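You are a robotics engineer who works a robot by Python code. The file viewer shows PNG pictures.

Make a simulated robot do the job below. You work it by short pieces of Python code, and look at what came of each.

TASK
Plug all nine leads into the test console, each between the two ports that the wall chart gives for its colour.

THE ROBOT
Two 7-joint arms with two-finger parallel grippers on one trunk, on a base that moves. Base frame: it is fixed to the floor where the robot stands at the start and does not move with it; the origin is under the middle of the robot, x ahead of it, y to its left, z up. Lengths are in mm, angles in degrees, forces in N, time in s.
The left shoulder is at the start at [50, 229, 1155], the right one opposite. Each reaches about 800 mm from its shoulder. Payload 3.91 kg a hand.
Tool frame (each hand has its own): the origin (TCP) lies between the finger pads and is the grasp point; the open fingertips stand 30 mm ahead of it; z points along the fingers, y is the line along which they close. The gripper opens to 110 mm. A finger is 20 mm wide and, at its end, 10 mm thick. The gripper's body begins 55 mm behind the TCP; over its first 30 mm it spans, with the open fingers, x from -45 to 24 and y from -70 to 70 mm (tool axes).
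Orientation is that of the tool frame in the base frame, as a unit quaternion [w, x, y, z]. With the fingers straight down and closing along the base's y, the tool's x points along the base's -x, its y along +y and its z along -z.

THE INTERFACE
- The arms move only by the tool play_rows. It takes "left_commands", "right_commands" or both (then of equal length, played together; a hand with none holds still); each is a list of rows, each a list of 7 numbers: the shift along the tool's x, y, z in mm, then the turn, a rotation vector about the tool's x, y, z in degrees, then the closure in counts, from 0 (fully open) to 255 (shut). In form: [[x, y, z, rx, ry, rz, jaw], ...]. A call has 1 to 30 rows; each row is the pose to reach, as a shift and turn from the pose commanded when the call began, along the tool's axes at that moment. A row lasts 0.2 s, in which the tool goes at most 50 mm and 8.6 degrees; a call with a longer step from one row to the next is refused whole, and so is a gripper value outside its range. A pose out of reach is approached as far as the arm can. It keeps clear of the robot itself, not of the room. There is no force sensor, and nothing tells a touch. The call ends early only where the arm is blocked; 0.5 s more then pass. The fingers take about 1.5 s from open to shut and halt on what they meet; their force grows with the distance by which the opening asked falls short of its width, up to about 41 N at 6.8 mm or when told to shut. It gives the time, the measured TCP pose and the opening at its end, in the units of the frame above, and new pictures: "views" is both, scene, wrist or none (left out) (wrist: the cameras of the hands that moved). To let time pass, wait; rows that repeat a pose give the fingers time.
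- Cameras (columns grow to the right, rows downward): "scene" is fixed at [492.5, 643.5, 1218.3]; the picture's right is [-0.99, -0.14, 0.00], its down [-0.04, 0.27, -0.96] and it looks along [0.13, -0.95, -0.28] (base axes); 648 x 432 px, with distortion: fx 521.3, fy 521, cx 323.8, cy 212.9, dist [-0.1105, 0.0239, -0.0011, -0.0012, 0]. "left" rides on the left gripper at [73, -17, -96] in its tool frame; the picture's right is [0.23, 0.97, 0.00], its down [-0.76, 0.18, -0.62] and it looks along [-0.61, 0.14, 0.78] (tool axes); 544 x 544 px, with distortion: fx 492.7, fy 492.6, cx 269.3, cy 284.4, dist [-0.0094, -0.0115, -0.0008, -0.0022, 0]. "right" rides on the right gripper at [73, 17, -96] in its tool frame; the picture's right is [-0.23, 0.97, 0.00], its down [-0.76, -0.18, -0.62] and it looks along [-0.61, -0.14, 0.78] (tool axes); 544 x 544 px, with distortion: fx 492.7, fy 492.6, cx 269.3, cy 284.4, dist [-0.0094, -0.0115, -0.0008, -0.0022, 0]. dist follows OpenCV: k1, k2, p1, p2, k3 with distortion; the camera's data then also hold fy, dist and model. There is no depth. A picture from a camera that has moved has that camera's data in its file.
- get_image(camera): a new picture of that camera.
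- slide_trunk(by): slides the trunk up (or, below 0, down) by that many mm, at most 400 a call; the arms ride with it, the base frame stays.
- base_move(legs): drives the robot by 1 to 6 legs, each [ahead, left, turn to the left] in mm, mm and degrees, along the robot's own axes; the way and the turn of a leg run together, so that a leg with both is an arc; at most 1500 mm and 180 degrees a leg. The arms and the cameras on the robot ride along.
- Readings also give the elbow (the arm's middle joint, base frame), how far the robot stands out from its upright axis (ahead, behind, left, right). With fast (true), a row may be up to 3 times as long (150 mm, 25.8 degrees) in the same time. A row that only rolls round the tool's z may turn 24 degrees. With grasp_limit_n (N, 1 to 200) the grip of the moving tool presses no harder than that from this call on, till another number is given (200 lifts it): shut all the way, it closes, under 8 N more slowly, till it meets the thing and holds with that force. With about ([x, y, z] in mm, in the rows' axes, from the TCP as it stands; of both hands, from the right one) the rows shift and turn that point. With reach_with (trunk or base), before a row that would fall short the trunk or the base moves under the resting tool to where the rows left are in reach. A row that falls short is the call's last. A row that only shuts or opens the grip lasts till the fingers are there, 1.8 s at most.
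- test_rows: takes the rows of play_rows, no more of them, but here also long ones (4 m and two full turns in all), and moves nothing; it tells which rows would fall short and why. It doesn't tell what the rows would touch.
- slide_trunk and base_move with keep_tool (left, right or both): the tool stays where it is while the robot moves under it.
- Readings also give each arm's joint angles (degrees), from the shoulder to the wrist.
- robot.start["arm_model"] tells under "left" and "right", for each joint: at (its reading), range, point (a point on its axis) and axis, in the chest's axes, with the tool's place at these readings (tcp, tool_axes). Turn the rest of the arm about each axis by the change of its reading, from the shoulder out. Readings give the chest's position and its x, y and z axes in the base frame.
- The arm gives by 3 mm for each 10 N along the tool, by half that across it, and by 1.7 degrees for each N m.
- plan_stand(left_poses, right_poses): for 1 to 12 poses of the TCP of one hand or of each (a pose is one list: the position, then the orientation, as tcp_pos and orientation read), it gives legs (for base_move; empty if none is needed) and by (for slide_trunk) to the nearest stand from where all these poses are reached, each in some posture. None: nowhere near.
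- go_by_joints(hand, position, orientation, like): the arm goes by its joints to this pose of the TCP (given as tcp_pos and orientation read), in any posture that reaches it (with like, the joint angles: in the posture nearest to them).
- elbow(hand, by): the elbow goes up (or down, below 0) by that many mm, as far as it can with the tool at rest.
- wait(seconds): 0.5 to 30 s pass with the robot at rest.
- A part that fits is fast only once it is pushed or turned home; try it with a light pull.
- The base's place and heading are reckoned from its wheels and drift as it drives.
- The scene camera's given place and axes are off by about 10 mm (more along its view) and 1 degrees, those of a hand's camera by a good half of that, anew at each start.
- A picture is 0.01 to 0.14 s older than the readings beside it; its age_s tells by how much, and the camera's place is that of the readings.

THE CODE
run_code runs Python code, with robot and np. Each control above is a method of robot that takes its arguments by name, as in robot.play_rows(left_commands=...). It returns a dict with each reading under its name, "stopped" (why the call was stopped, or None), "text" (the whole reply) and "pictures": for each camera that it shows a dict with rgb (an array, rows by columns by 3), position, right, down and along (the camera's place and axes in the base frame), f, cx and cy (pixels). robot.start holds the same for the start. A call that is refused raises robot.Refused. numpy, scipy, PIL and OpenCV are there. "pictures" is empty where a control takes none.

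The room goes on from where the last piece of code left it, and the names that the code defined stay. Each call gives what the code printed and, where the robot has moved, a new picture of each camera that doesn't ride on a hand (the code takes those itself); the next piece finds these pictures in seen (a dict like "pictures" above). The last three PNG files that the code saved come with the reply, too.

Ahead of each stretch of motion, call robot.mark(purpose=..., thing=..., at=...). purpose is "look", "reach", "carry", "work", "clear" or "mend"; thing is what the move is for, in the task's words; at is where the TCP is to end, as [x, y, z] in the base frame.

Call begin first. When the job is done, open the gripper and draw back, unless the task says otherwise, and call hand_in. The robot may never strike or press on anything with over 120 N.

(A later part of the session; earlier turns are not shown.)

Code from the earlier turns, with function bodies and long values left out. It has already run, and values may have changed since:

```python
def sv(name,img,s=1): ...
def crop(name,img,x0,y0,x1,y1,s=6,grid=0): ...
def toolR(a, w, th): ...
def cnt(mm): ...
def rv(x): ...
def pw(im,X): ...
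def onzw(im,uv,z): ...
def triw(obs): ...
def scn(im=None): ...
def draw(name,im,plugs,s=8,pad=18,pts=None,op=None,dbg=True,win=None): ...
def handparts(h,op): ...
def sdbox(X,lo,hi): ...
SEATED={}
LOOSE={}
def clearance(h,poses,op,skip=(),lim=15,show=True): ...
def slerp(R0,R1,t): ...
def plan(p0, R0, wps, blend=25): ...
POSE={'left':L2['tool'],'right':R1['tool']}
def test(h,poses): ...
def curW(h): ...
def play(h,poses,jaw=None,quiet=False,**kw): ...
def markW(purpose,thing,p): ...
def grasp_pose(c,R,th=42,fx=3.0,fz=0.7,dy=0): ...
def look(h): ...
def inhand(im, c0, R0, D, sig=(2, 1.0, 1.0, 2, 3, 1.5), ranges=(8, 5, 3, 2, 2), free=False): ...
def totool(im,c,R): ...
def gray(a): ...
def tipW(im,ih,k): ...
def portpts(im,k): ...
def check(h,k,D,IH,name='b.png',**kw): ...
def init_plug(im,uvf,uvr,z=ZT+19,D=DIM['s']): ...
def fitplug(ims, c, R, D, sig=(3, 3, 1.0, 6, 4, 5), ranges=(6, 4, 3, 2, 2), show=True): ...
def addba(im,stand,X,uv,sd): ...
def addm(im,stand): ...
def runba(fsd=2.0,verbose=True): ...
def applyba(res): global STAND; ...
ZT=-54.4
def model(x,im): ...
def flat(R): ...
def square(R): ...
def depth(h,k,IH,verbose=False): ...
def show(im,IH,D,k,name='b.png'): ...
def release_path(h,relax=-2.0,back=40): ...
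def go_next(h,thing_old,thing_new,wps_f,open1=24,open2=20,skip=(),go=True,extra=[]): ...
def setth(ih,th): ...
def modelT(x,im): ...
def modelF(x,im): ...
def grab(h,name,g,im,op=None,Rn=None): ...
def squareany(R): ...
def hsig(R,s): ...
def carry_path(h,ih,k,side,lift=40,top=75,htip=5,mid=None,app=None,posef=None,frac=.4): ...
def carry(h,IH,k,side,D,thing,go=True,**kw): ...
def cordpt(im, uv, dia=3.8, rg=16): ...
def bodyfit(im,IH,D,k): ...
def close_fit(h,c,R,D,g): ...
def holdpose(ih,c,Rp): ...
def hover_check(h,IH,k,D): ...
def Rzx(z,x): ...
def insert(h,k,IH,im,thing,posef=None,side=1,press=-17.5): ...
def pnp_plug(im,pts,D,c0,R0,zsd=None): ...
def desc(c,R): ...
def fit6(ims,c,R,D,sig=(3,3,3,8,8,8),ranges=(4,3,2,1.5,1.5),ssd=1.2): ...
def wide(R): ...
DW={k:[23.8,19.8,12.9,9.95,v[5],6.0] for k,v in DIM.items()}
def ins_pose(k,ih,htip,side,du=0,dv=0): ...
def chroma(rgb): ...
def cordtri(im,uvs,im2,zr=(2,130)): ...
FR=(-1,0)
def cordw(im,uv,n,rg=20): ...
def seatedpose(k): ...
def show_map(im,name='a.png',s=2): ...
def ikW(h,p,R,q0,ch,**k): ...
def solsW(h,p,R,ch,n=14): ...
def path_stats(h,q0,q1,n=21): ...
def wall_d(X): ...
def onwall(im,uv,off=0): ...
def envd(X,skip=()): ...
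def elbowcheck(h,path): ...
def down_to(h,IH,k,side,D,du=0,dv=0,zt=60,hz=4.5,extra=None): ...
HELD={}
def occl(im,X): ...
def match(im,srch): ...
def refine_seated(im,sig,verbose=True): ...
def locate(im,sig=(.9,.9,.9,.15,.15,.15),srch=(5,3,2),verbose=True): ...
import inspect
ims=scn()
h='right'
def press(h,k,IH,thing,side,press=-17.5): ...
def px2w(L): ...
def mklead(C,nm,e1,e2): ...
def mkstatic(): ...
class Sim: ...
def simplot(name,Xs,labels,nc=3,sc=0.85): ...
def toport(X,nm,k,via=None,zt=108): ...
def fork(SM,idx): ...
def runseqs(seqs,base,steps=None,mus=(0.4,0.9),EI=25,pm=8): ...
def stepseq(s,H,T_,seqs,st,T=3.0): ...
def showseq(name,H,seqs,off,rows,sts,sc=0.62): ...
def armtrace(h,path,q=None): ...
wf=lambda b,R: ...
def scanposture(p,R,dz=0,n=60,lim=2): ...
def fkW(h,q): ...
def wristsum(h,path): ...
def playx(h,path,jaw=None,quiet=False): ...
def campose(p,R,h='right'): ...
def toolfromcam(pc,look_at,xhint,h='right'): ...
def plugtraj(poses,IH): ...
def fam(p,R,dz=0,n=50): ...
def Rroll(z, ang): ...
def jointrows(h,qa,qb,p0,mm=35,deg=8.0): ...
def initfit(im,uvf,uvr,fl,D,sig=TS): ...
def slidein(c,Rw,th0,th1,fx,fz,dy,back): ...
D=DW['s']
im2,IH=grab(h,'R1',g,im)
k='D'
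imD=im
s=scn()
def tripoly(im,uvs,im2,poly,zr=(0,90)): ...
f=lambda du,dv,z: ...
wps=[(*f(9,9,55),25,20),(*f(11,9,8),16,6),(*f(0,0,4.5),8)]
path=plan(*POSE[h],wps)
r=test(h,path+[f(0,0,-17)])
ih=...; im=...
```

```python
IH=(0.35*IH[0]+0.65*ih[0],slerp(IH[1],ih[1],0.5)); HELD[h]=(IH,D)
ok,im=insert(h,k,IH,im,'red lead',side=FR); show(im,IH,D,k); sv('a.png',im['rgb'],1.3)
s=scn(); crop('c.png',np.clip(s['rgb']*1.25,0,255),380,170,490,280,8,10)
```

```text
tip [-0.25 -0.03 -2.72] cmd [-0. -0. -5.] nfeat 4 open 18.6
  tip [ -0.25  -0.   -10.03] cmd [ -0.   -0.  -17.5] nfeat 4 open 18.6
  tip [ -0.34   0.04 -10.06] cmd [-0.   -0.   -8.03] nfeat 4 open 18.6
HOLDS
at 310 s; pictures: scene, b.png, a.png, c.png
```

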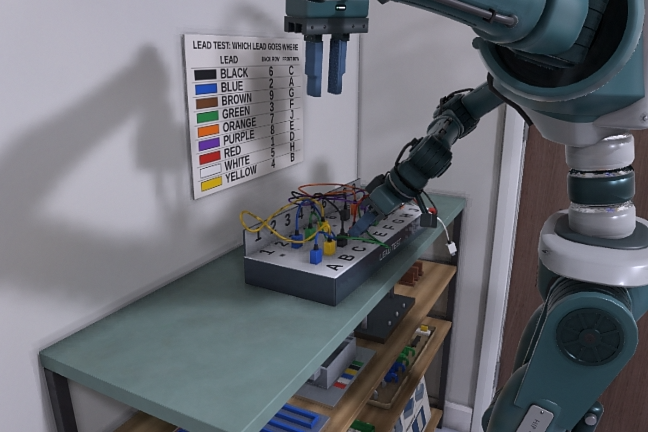

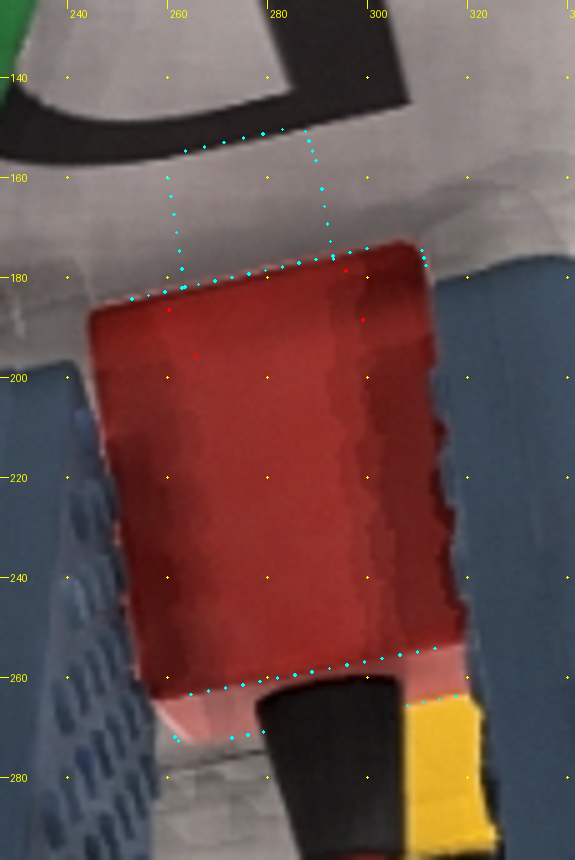

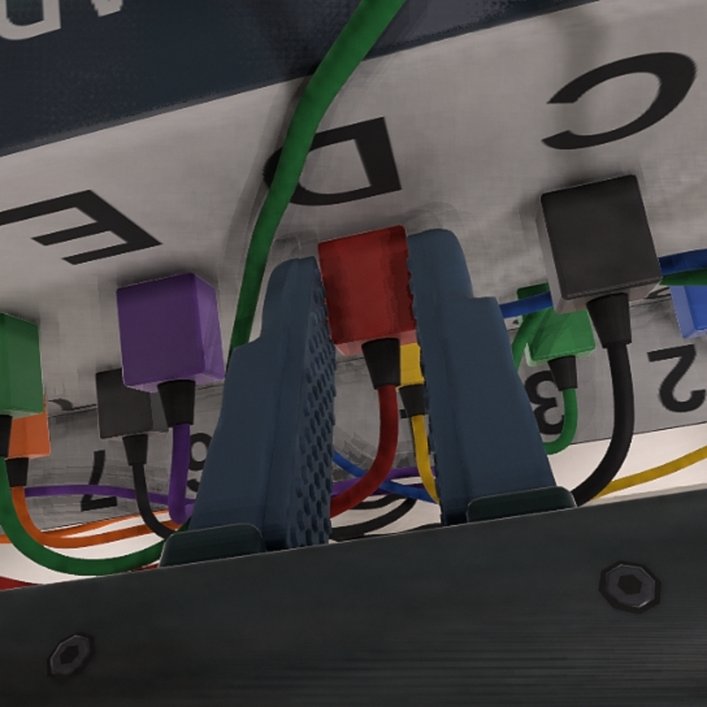

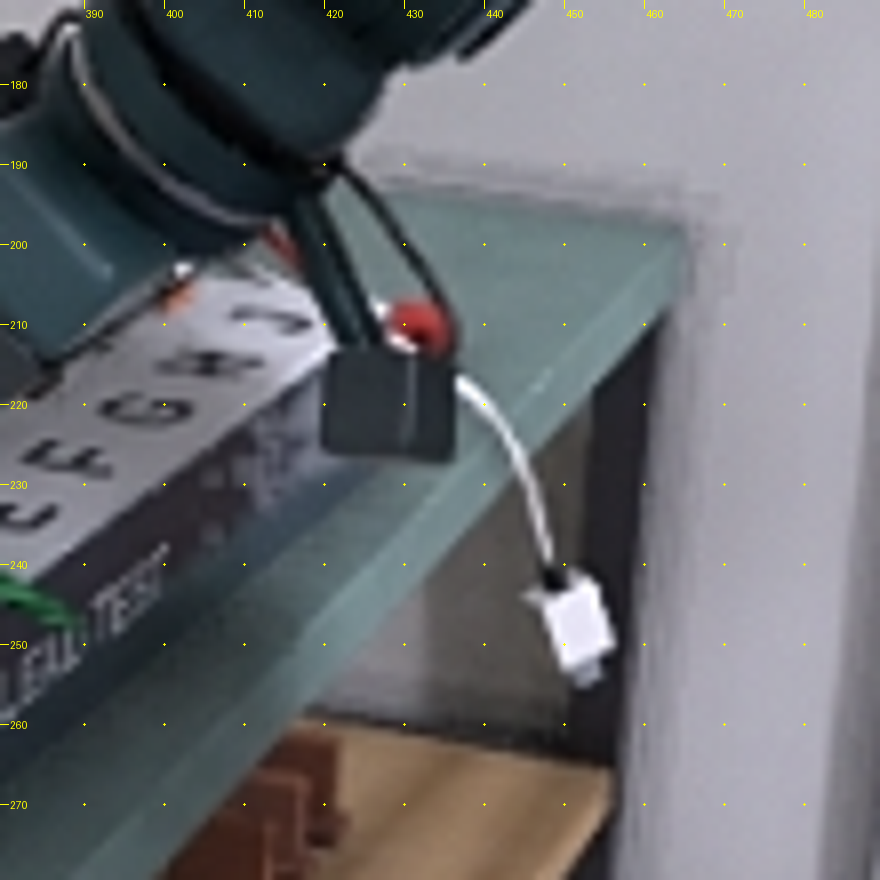

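```python
SEATED['D']='red'; HELD[h]=None; LOOSE.pop('R2',None)
L=toolfromcam(np.array([-150,-305,275.]),(-5,-280,-40),(-1,-0.15,0)); print(L[0].round(),L[1].round(2))
p1,R_,back=release_path(h)
path=plan(p1,R_,[(back,R_,16,16),(np.array([-95,-30,140.]),slerp(R_,L[1],0.5),40,50),(*L,42)])
Q=wristsum(h,path); clearance(h,path[:4],27,skip=('D',)); clearance(h,path[4:],100); r=test(h,path)
if 'every row' in r['text']:
    markW('clear','red lead',back); play(h,[(p1,R_)],cnt(26),quiet=True); play(h,path[:3],quiet=True)
    markW('mend','white lead, dangling plug',L[0]); playx(h,path[3:],[cnt(26)]*4+[cnt(100)]*(len(path)-7))
    R13=look(h); sv('a.png',np.clip(R13['rgb']*1.2,0,255),2)
    s=scn(); crop('c.png',np.clip(s['rgb']*1.25,0,255),340,160,490,280,7,10)
```

```text
[-101. -296.  164.] [[-0.97 -0.11 -0.24]
 [-0.15  0.98  0.16]
 [ 0.21  0.18 -0.96]]
q5 12..99 q6 -100..-86 q7 26..102 q3 -100..-69 q4 113..133 maxstep 14 err 0.1 elbow-wall 24 fore 39 [ 63.  79. -69. 113.  99. -94.  26.]
clear {}
clear {}
test: every row is in reach
right at [ -99.3 -298.   165.5] err [ 1.5 -2.3  1.4] [0.3 0.1 0. ] open 99.2 q [ 64  79 -68 113  99 -94  25] elb [-319. -472.  360.] chz 1262.5 t 313.8
at 316 s; pictures: scene, a.png, c.png
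```

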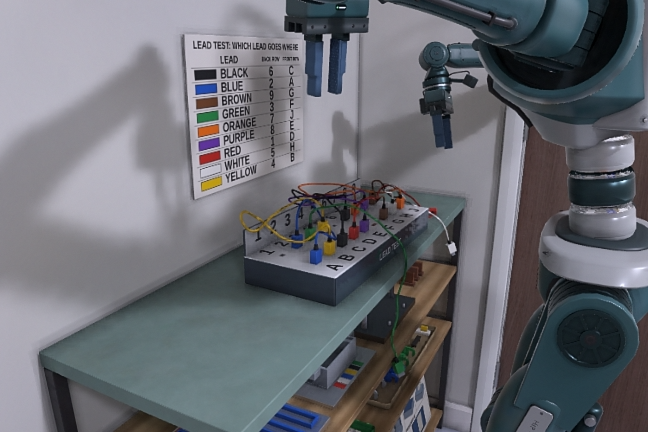

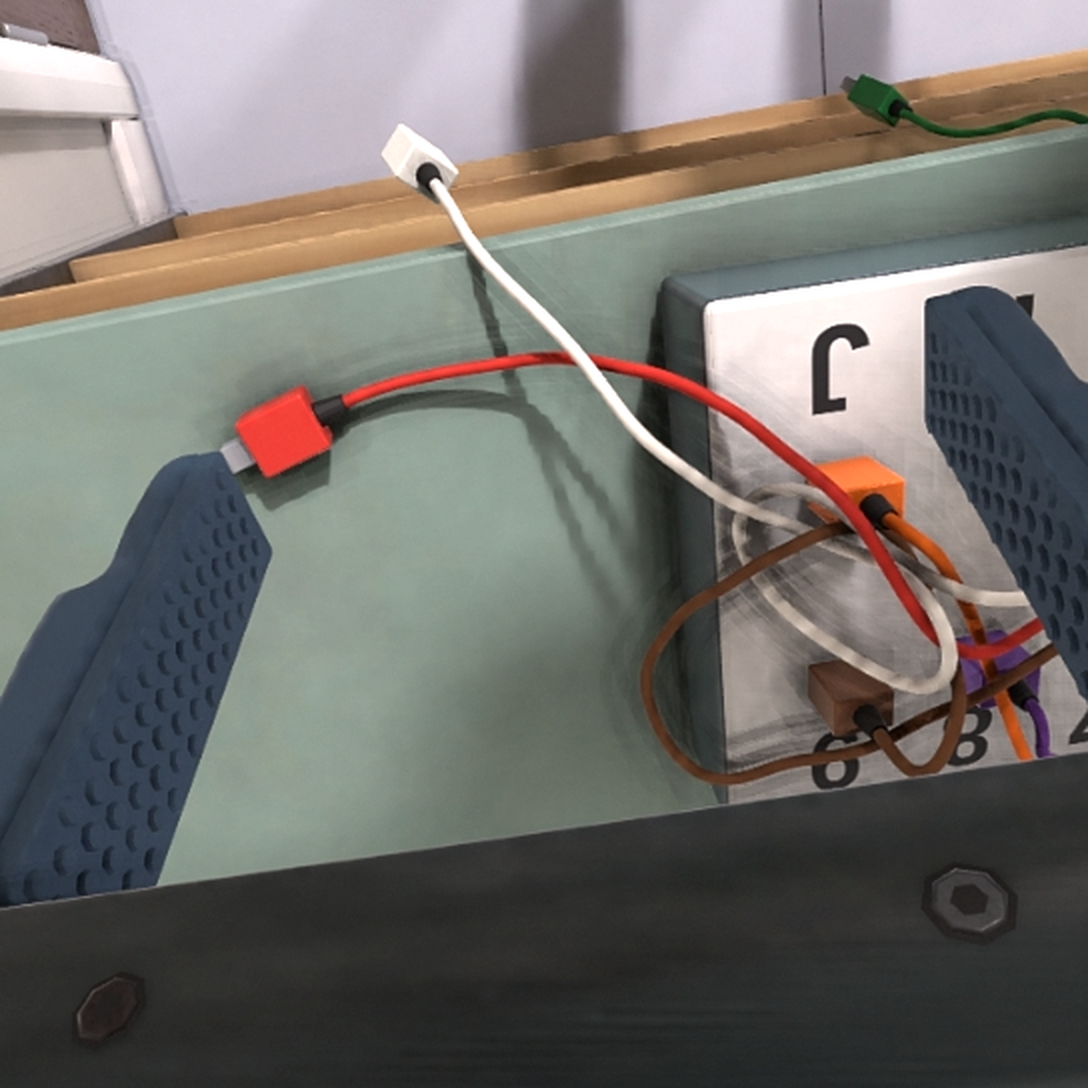

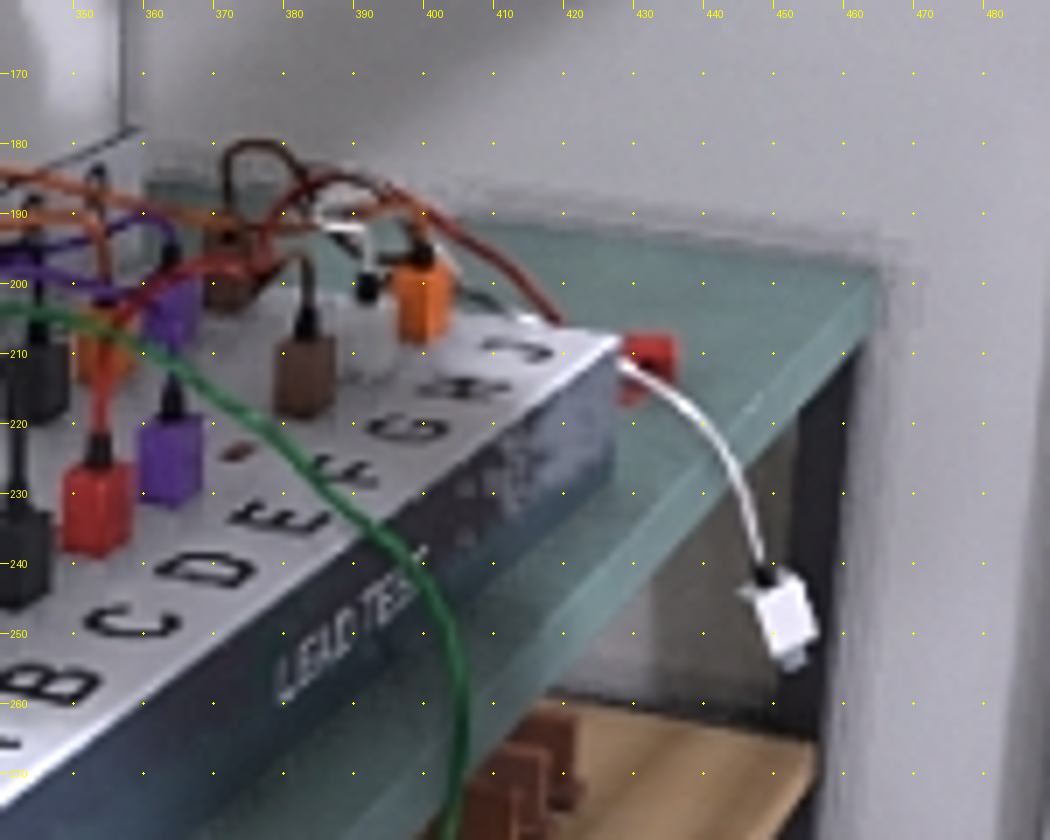

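```python
SEATED.pop('F')
ss=[scn() for _ in range(4)]; sN=ss[0]; sN['rgb']=np.mean([x['rgb'] for x in ss],0)
crop('a.png',np.clip(sN['rgb']*1.4,0,255),330,230,470,430,5,10); crop('b.png',np.clip(imD['rgb']*0+0,0,255),0,0,10,10,1)
crop('b.png',np.clip(ims['rgb']*1.4,0,255),330,230,470,430,5,10)
il=look('left'); locate(il); show_map(il,'c.png')
```

```text
locate [ 0.   -0.35  0.07  0.01  0.01 -0.07] sd [0.6  0.57 0.59 0.09 0.1  0.07] gB:0.1 gC:0.0 gD:0.1 g1:0.2 p1:0.1 g2:0.1 g3:0.1 g4:0.2 p5:0.3
at 317 s; pictures: a.png, b.png, c.png
```

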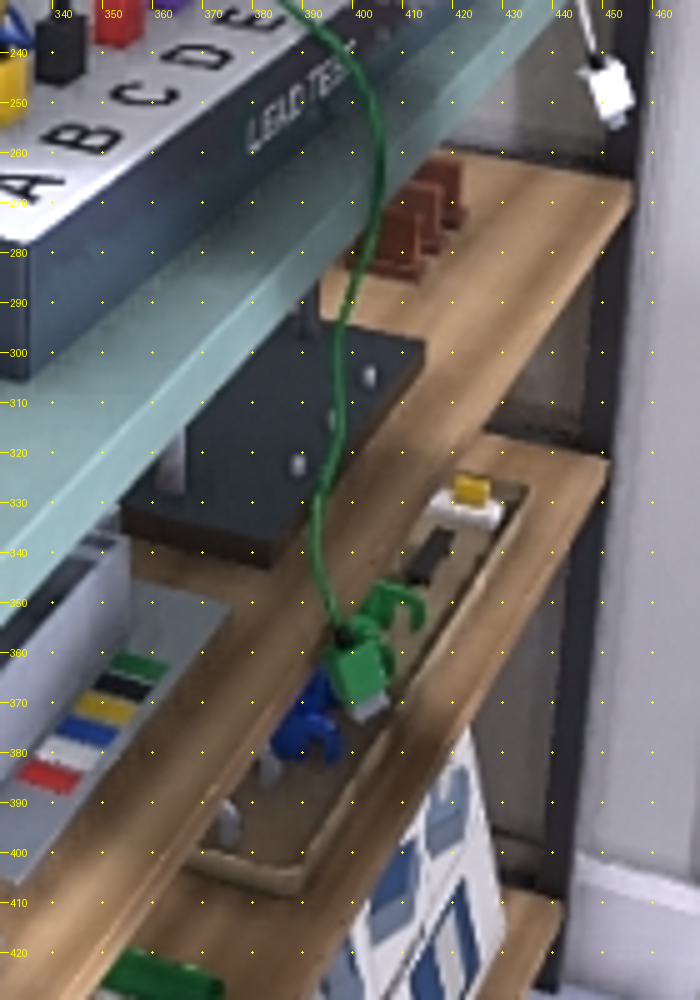

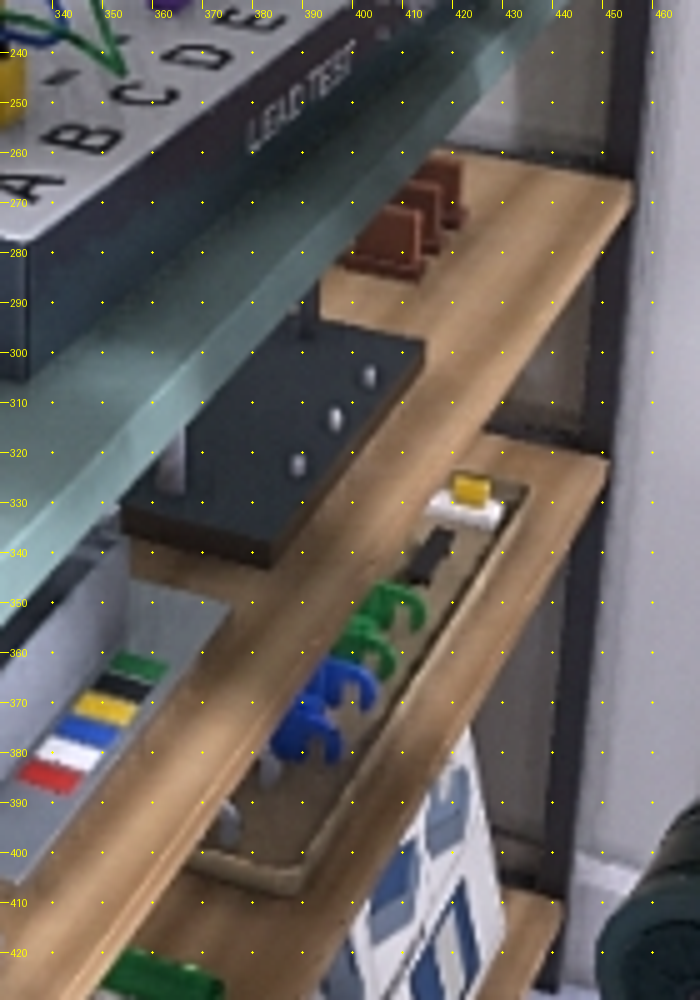

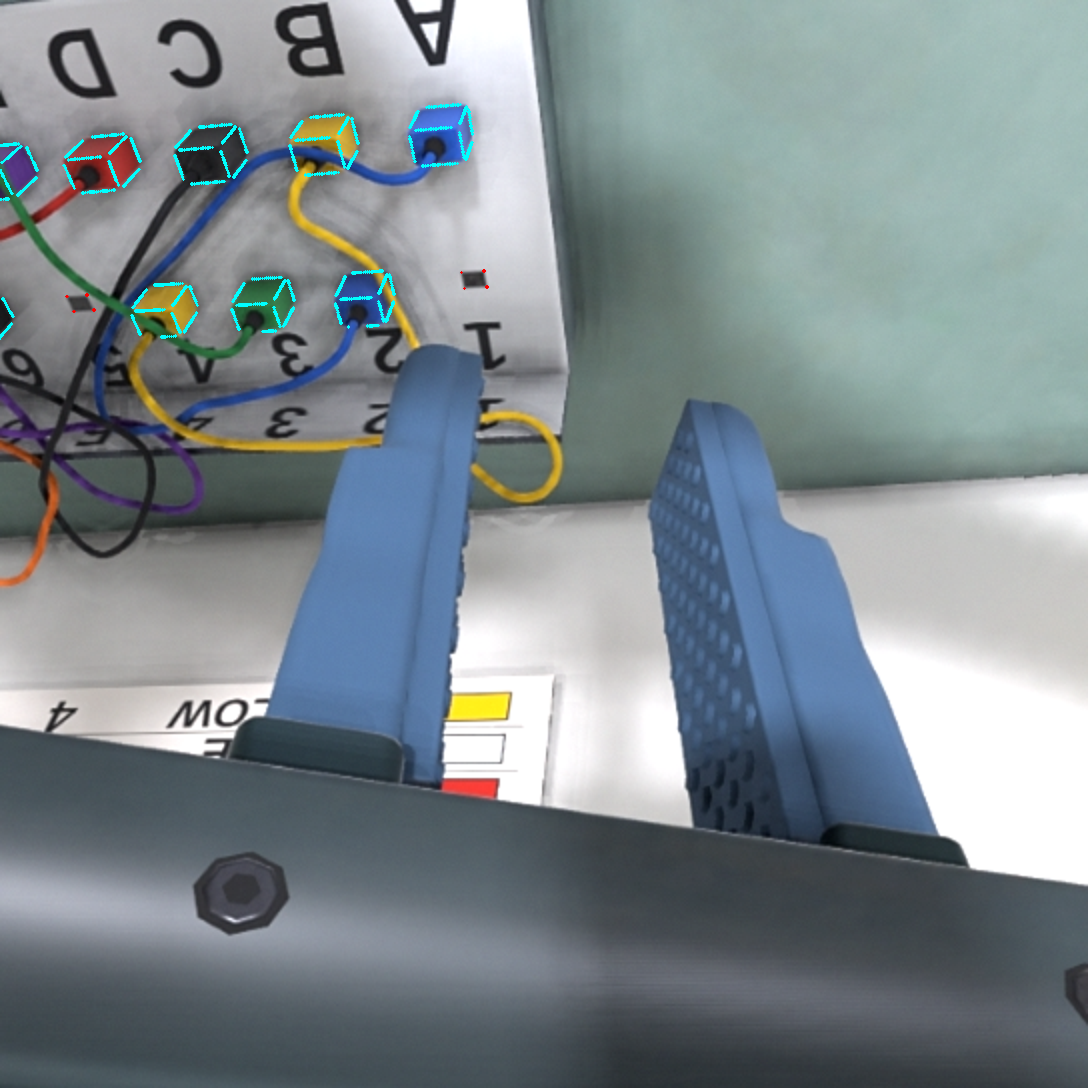

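```python
crop('a.png',np.clip(R13['rgb']*0.9,0,255),175,45,250,120,12,10); crop('b.png',np.clip(sN['rgb']*0.9,0,255),435,230,465,260,30,5)
print(triw([(R13,(208,78)),(sN,(451.7,247.5))]))
```

```text
(array([-139.34, -305.5 , -119.88]), [0.0, 0.0])
at 317 s; pictures: a.png, b.png
```

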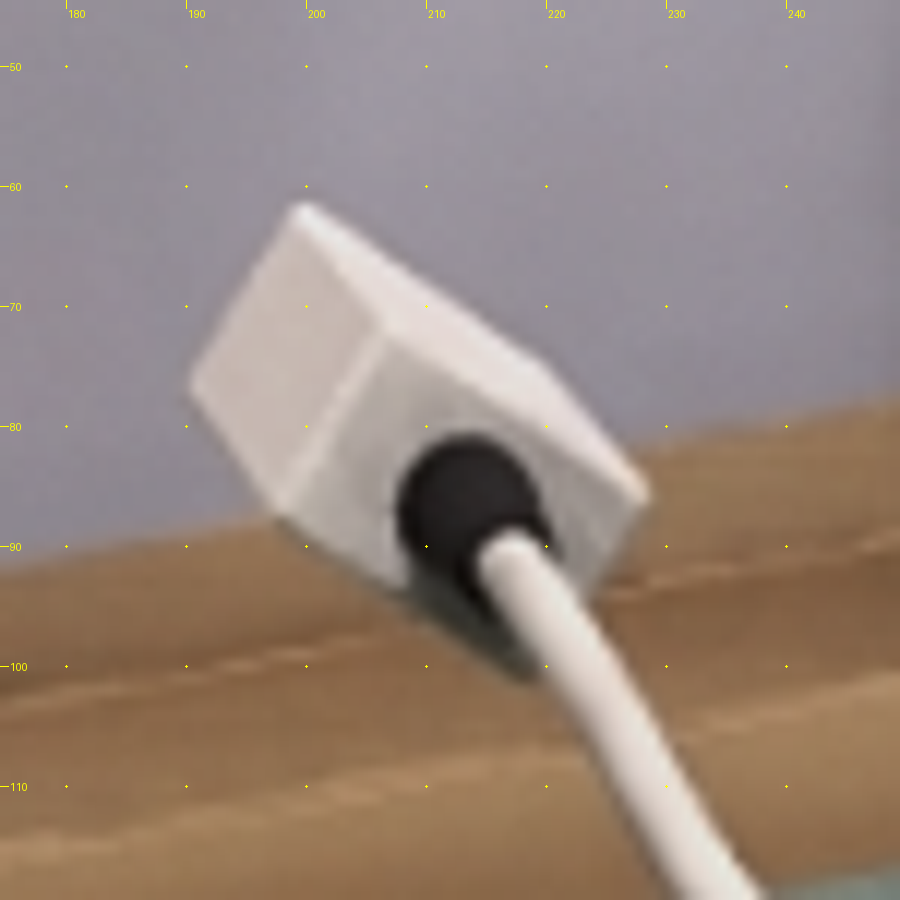

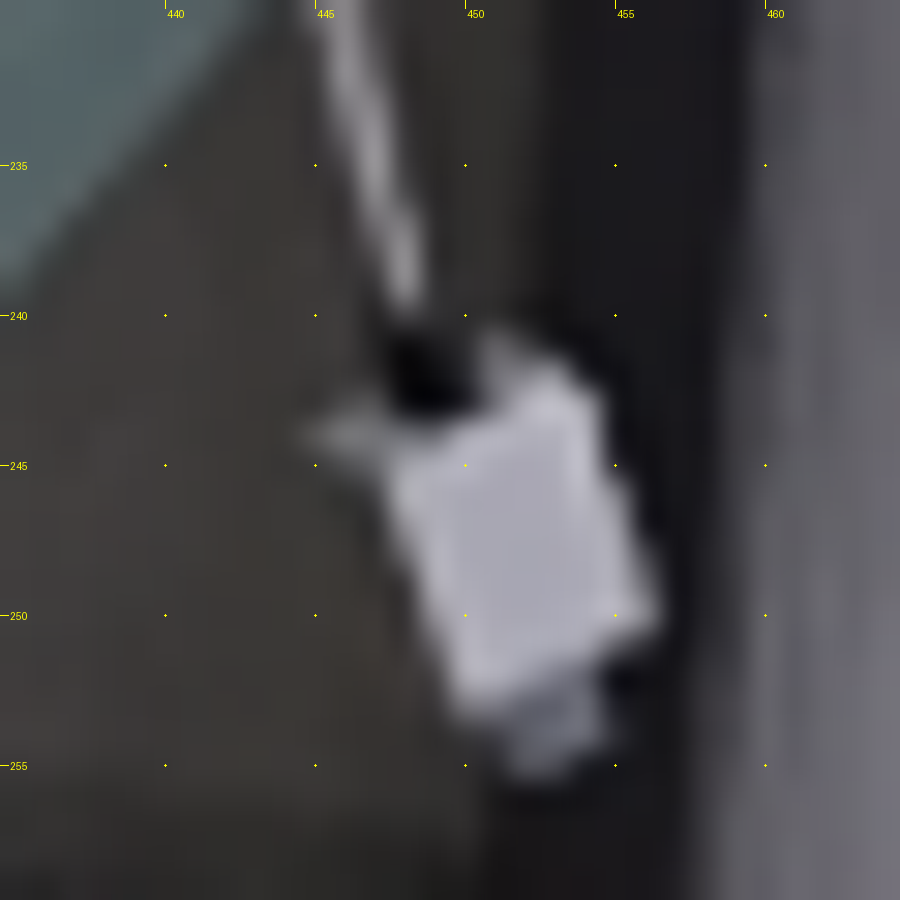

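```python
DWs=[23.8,19.8,13.6,9.95,8.5,6.0]
c0=np.array([-139.3,-305.5,-119.9]); R0=np.array([[0,0,-1.],[0.6,0.8,0],[0.8,-0.6,0]]).T
c1,R1_=pnp_plug(R13,[((-1,-1,-1),(206.5,72)),((-1,1,-1),(228.7,85.5)),((-1,1,1),(219,102)),((-1,-1,1),(197.5,87)),((1,-1,-1),(199.5,61.5)),((1,-1,1),(190,76.5)),((1,1,-1),(220,75))],DWs,c0,R0,zsd=3)
print(desc(c1,R1_)); PW2=fit6([R13,sN],c1,R1_,DWs,sig=(2,2,2,5,5,5)); draw('a.png',R13,[PW2]); draw('b.png',sN,[PW2],pad=8,s=20)
a=PW2[1][:,0]
for nm,w in (('flat',-PW2[1][:,2]),('narrow',-PW2[1][:,1])):
    Rt=toolR(a,w,42); print(nm,'lean',w.round(2),'tool z',Rt[:,2].round(2))
```

```text
pnp res 1.0
c [-137.  -305.1 -121.6] axis [-0.31 -0.18 -0.93] yaw -150.0 nose-down 69.2 y-tilt -109.1
c [-136.8 -304.7 -120.1] axis [-0.31 -0.21 -0.93] yaw -146.4 nose-down 68.1 y-tilt -103.5 sd [0.15 0.14 1.22 1.01 0.66 1.03] scene off [ 0.31 -0.17  0.68] rms 0.21
flat lean [-0.72  0.69  0.09] tool z [ 0.25 -0.62 -0.75]
narrow lean [-0.62 -0.69  0.36] tool z [ 0.19  0.31 -0.93]
at 317 s; pictures: a.png, b.png
```

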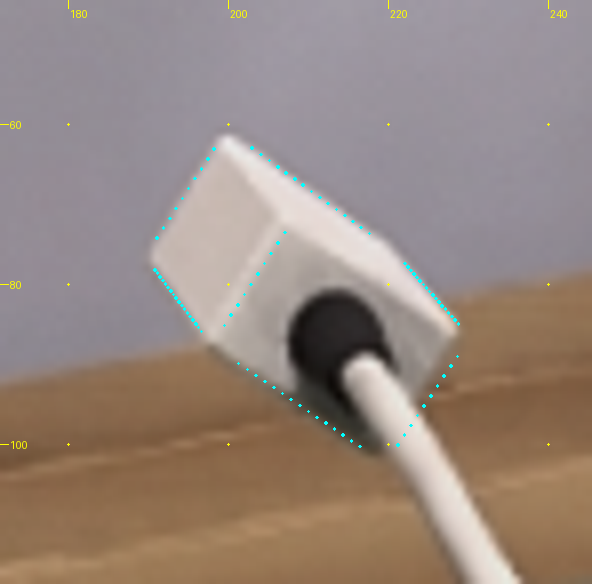

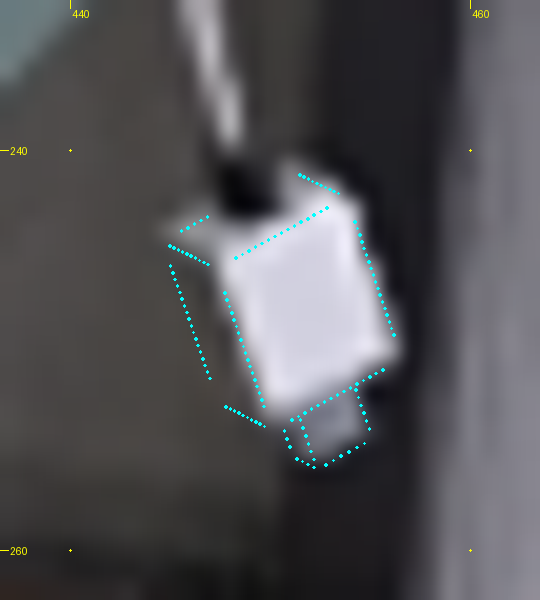

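```python
def clr2(h,poses,op,lim=25):
    hp=handparts(h,op);best={}
    for i,(p,R) in enumerate(poses):
        for n,X in hp.items():
            Y=p+X@R.T; Z=Y.copy(); Z[:,0]=Y[:,0]-(-125-0.046*Y[:,1])
            for kk,v in (('table',sdbox(Z,(0,-560,-900),(400,700,ZT))),('console',sdbox(Y,(-94,-235,ZT),(94,235,0))),('rwall',wall_d(Y))):
                m=v.min()
                if m<best.get((n,kk),(lim,))[0]: best[(n,kk)]=(round(float(m),1),i)
    print('clear2',{a+'-'+b:v for (a,b),v in sorted(best.items(),key=lambda t:t[1])}); return best
def hangframe(Rp,tw):   # flat frame with z on the camera side, twisted about the axis by tw
    R=Rp@rv([180,0,0]); return R@rv([tw,0,0])
POSE[h]=curW(h)
for tw in (0,10,18,25):
    Rg=hangframe(PW2[1],tw); g=grasp_pose(PW2[0],Rg,42,1,2.5); pre=(g[0]-g[1][:,2]*45,g[1]); print(tw,Rg[:,2].round(2),g[0].round(),end=' '); clr2(h,[pre,g],34)
Rg=hangframe(PW2[1],14); g=grasp_pose(PW2[0],Rg,42,1,2.5); pre=(g[0]-g[1][:,2]*45,g[1])
path=plan(*POSE[h],[(np.array([-175,-275,30.]),slerp(POSE[h][1],g[1],0.7),35,40),(*pre,25)]); clr2(h,path,60); wristsum(h,path+[g]); test(h,path+[g])
```

```text
0 [-0.72  0.69  0.09] [-146. -285.  -98.] clear2 {'body-table': (-4.3, 1), 'tips-table': (2.9, 1), 'fing-table': (4.5, 1), 'body-console': (18.5, 1)}
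10 [-0.6   0.8   0.02] [-144. -282. -100.] clear2 {'body-table': (-11.9, 1), 'fing-table': (-0.4, 1), 'tips-table': (0.6, 1), 'body-console': (8.3, 1), 'wrist-table': (24.0, 1)}
18 [-0.49  0.87 -0.03] [-141. -281. -101.] clear2 {'body-table': (-18.8, 1), 'fing-table': (-3.9, 1), 'tips-table': (-0.8, 1), 'body-console': (-0.4, 1), 'wrist-table': (11.8, 1), 'wrist-console': (19.2, 1), 'fing-console': (22.2, 0)}
25 [-0.39  0.92 -0.07] [-139. -280. -102.] clear2 {'body-table': (-22.4, 1), 'body-console': (-8.5, 1), 'fing-table': (-7.1, 0), 'tips-table': (-2.0, 0), 'wrist-table': (3.2, 1), 'wrist-console': (4.9, 1), 'fing-console': (14.0, 0)}
clear2 {'fing-table': (-8.0, 11), 'tips-table': (-6.0, 11), 'body-table': (2.9, 11), 'body-console': (7.4, 11), 'fing-console': (17.4, 11)}
q5 17..93 q6 -109..-83 q7 33..125 q3 -93..-70 q4 100..136 maxstep 12 err 0.0 elbow-wall 36 fore 51 [  34.   46.  -93.  100.   17. -101.  124.]
test: every row is in reach
at 317 s; pictures: scene
```

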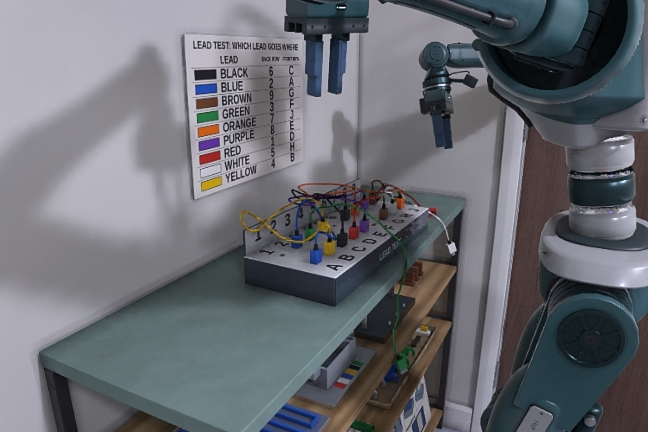

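```python
for tw in (-12,-18,-24):
  for th in (42,46):
    Rg=hangframe(PW2[1],tw); g=grasp_pose(PW2[0],Rg,th,1,2.5); pre=(g[0]-g[1][:,2]*45,g[1]); print(tw,th,Rg[:,2].round(2),g[0].round(),end=' '); clr2(h,[pre,g],32)
Rg=hangframe(PW2[1],-19); g=grasp_pose(PW2[0],Rg,44,1,2.5); pre=(g[0]-g[1][:,2]*42+Rg[:,2]*8,g[1])
path=plan(*POSE[h],[(np.array([-190,-285,30.]),slerp(POSE[h][1],g[1],0.7),35,40),(*pre,25)]); clr2(h,path,45); wristsum(h,path+[g]); test(h,path+[g])
```

```text
-12 42 [-0.83  0.53  0.16] [-149. -288.  -97.] clear2 {'tips-table': (7.1, 1), 'body-table': (8.6, 1), 'fing-table': (11.3, 1)}
-12 46 [-0.83  0.53  0.16] [-151. -288.  -98.] clear2 {'tips-table': (7.3, 1), 'fing-table': (13.0, 1), 'body-table': (13.9, 1)}
-18 42 [-0.88  0.44  0.19] [-150. -290.  -96.] clear2 {'tips-table': (9.1, 1), 'fing-table': (14.5, 1), 'body-table': (15.0, 1)}
-18 46 [-0.88  0.44  0.19] [-152. -290.  -97.] clear2 {'tips-table': (9.3, 1), 'fing-table': (16.3, 1), 'body-table': (20.5, 1)}
-24 42 [-0.91  0.35  0.23] [-151. -292.  -95.] clear2 {'tips-table': (11.3, 1), 'fing-table': (17.8, 1), 'body-table': (21.3, 1)}
-24 46 [-0.91  0.35  0.23] [-152. -292.  -96.] clear2 {'tips-table': (11.5, 1), 'fing-table': (19.6, 1)}
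clear2 {}
q5 1..91 q6 -87..-71 q7 32..103 q3 -96..-71 q4 113..139 maxstep 18 err 0.2 elbow-wall 32 fore 47 [ 31.  60. -95. 113.   2. -79. 102.]
test: every row is in reach
at 317 s; pictures: scene
```

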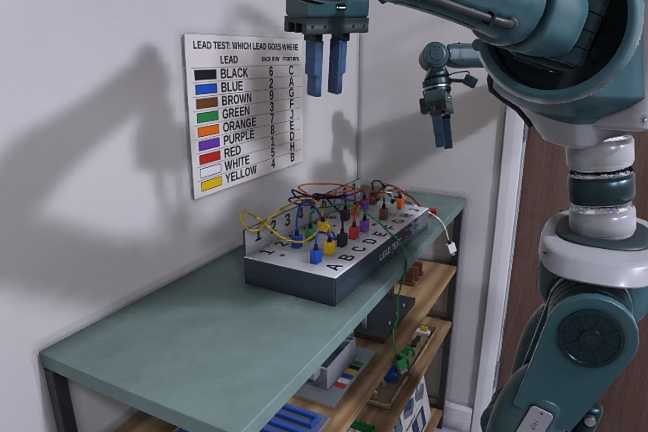

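```python
Rg=hangframe(PW2[1],-15); g=grasp_pose(PW2[0],Rg,41.5,1,2.5); pre=(g[0]-g[1][:,2]*36+Rg[:,2]*10,g[1])
path=plan(*POSE[h],[(np.array([-178,-300,15.]),slerp(POSE[h][1],g[1],0.55),35,40),(*pre,22)]); clr2(h,path+[g],40); wristsum(h,path+[g]); r=test(h,path+[g])
if 'every row' in r['text']:
    markW('mend','white lead, dangling plug',g[0]); playx(h,path,cnt(34)); im=look(h); sN=scn()
    PW2=fit6([im,sN],*PW2,sig=(3,3,3,5,5,5),ranges=(10,6,4,3,2)); draw('b.png',im,[PW2],pad=60); sv('a.png',im['rgb'],1.3)
```

```text
clear2 {'tips-table': (6.2, 9), 'fing-table': (10.9, 9), 'body-table': (11.2, 9)}
q5 6..92 q6 -89..-68 q7 30..104 q3 -94..-71 q4 112..132 maxstep 15 err 0.1 elbow-wall 33 fore 48 [ 31.  59. -94. 112.   6. -81. 103.]
test: every row is in reach
right at [-168.5 -266.4  -67.8] err [ 1.3  0.8 -2.6] [-0.3 -0.2 -0.1] open 34.1 q [ 32  59 -95 120   6 -89 105] elb [-294. -426.  235.] chz 1262.8 t 319.6
c [-135.2 -305.8 -118. ] axis [-0.34 -0.14 -0.93] yaw -157.8 nose-down 68.3 y-tilt -114.9 sd [0.49 0.45 0.37 0.73 0.84 0.39] scene off [-0.5  -0.05 -0.21] rms 0.31
at 320 s; pictures: scene, b.png, a.png
```

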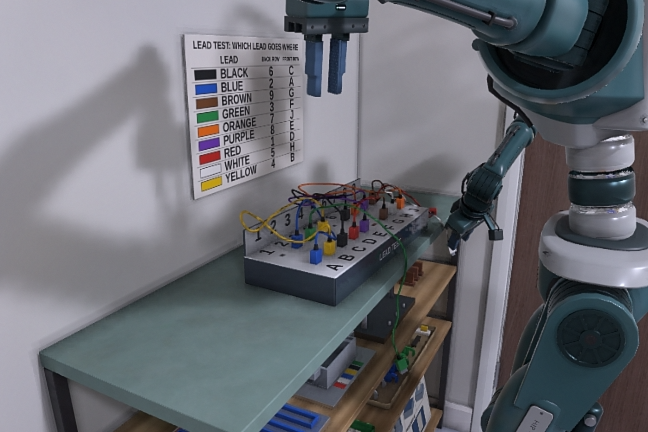

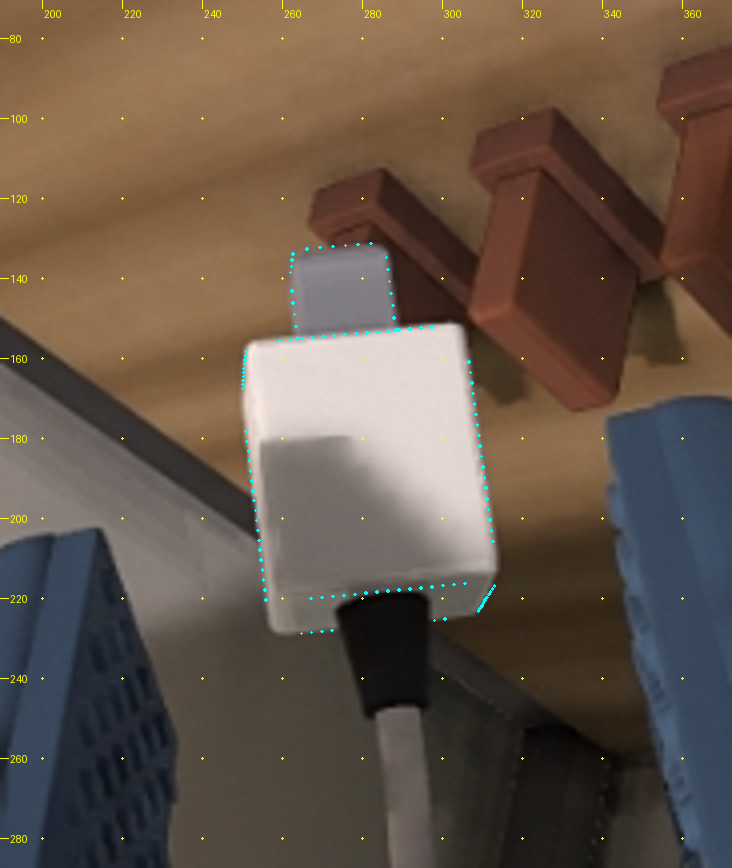

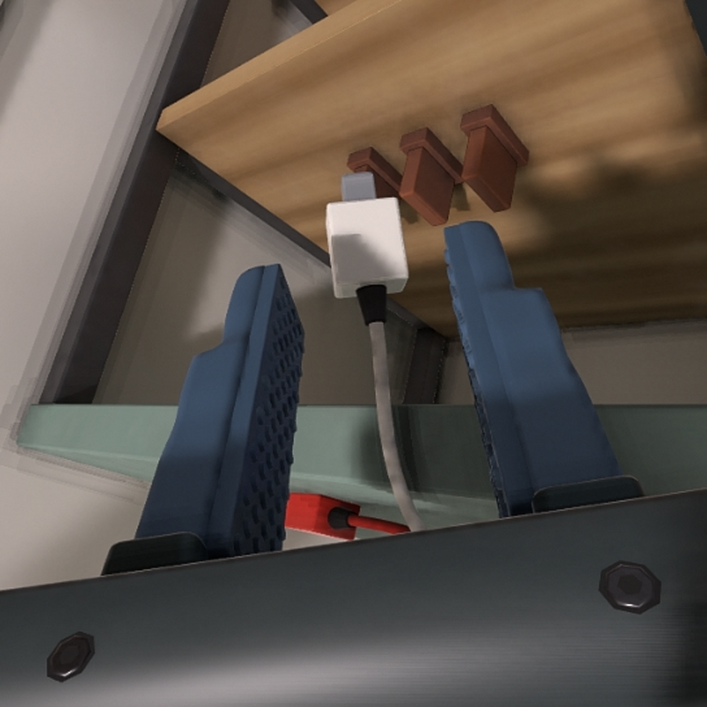

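```python
print(hangframe(PW2[1],0)[:,2].round(2)); Rg=hangframe(PW2[1],-15); g=grasp_pose(PW2[0],Rg,41.5,1.2,2.0); clr2(h,[g],32); POSE[h]=im['tool']
playx(h,plan(*POSE[h],[(*g,10)]),cnt(32)); im=look(h)
PW2=fit6([im],*PW2,sig=(2,2,2,4,4,4),ranges=(8,5,3,2,2)); draw('b.png',im,[PW2],pad=70); pt,Rt=im['tool']; print(Rt.T@(PW2[0]-pt),(Rt.T@PW2[1]).round(2))
```

```text
[-0.71  0.69  0.16]
clear2 {'tips-table': (6.0, 0), 'body-table': (7.2, 0), 'fing-table': (9.9, 0)}
right at [-147.7 -291.7  -91. ] err [-1.5  0.5  2. ] [-0.  -0.1  0.2] open 31.4 q [ 33  62 -93 113  10 -77 102] elb [-300. -434.  248.] chz 1262.8 t 321.0
c [-135.5 -306.4 -117.9] axis [-0.32 -0.16 -0.93] yaw -152.7 nose-down 68.9 y-tilt -110.6 sd [0.32 0.27 0.25 0.63 0.47 0.32] scene off [0. 0. 0.] rms 0.32
[-2.08  0.08 32.33] [[ 0.64 -0.19 -0.75]
 [-0.01  0.97 -0.26]
 [ 0.77  0.17  0.62]]
at 321 s; pictures: scene, b.png
```

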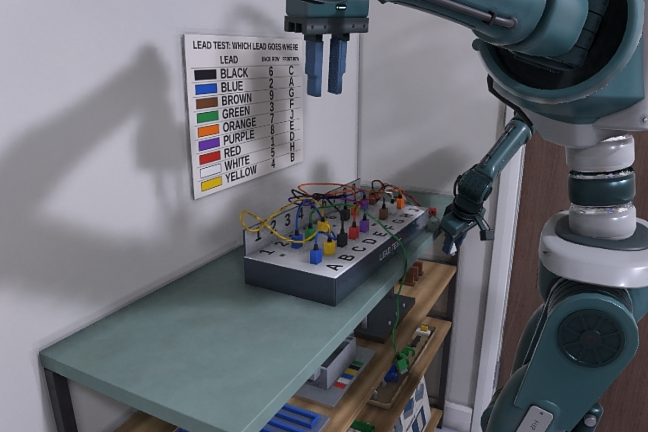

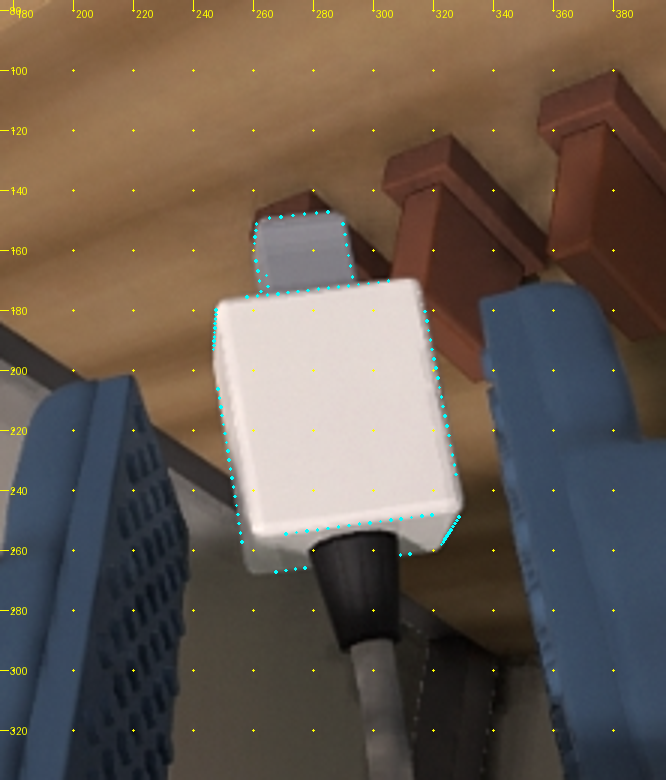

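```python
POSE[h]=im['tool']; g=(pt+Rt@np.array([-1.2,0,1.4]),Rt); play(h,[g],quiet=True)
D=DW['s']; im2,IH=close_fit(h,PW2[0],hangframe(PW2[1],-15),D,g)
```

```text
right at [-146.7 -293.   -93.8] err [-1.   0.1 -1.9] [-0.  -0.1 -0. ] open 18.9 q [ 33  62 -93 113  10 -77 102] elb [-300. -434.  248.] chz 1262.8 t 322.4
nominal [-0.88  0.05 30.93]
inhand corr [-1.45 -0.19 -1.34 -0.03 -0.2   0.22] sd [0.2  0.15 0.52 0.47 0.75 0.42] rms 0.40 | centre [-2.84  0.24 30.68] tip [11.27  0.15 47.55] theta 39.9
at 322 s; pictures: scene, b.png
```

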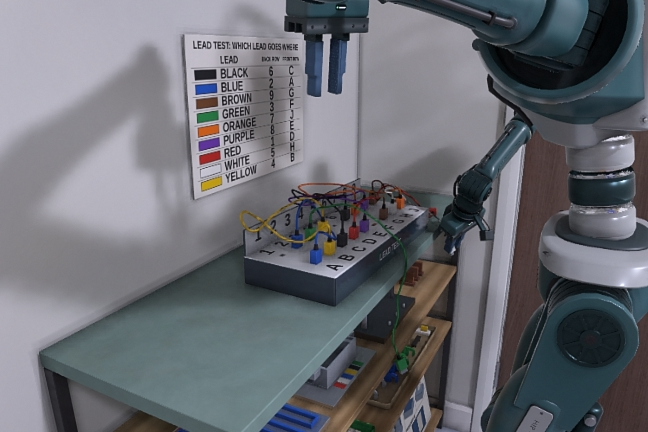

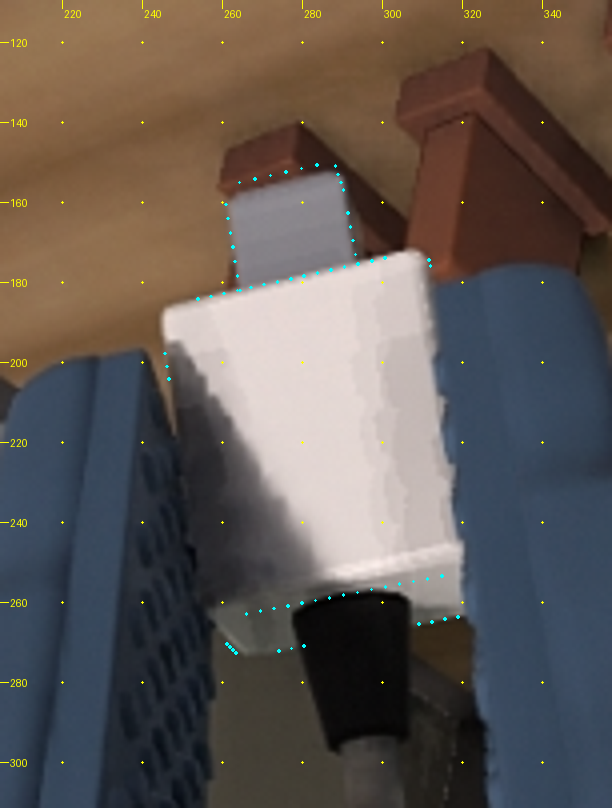

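```python
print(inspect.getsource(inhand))
pt,Rt=im2['tool']
for dth in (-3,-6):
    Rn=rv([0,dth,0])@IH[1]; ih=inhand(im2,IH[0]+[0,0,0.6],Rn,D,sig=hsig(Rn,(2,.3,1.5,.5,3,.7)),ranges=(3,2,2,1.5))
draw('b.png',im2,[(pt+Rt@ih[0],Rt@ih[1],D)],pad=30)
```

```text
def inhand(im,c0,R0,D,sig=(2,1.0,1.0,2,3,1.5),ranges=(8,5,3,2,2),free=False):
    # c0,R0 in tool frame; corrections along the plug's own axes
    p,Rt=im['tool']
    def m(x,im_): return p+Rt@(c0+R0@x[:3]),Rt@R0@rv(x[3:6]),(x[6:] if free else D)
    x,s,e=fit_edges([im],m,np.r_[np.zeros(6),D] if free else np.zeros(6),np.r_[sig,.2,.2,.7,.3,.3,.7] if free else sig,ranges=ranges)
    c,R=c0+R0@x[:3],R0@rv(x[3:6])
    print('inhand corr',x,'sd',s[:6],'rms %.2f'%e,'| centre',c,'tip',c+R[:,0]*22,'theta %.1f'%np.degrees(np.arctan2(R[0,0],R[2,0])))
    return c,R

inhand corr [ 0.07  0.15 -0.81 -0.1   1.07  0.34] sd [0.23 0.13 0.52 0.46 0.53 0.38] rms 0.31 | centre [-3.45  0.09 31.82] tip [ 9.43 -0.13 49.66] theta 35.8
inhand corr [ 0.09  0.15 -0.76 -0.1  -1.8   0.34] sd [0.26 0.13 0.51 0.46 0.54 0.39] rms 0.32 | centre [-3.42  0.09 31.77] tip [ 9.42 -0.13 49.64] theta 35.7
at 322 s; pictures: b.png
```

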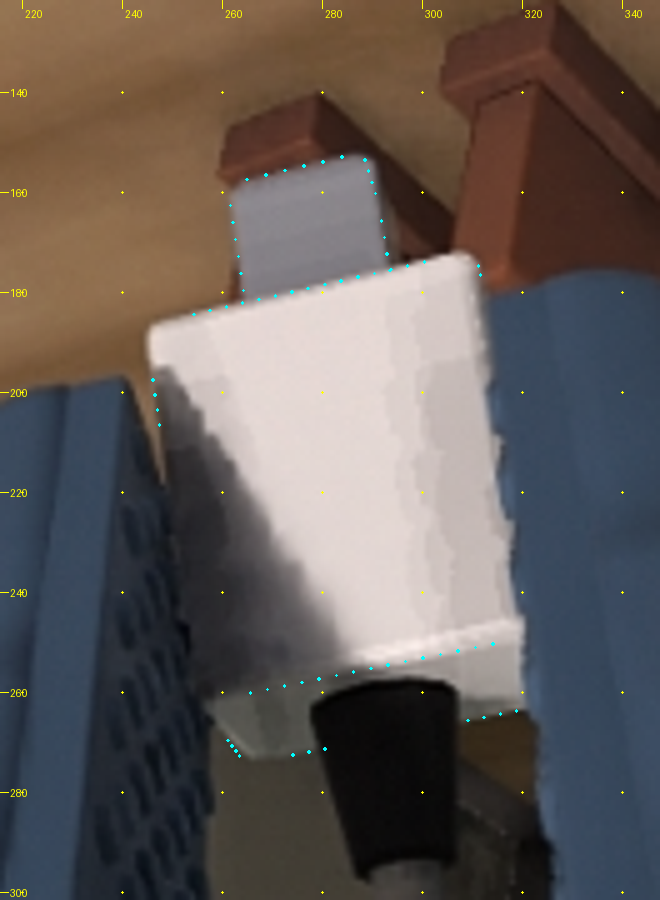

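```python
IH=ih; crop('a.png',np.clip(R13['rgb']*1.45,0,255),310,215,540,400,5,0)
```

```text
at 322 s; pictures: a.png
```

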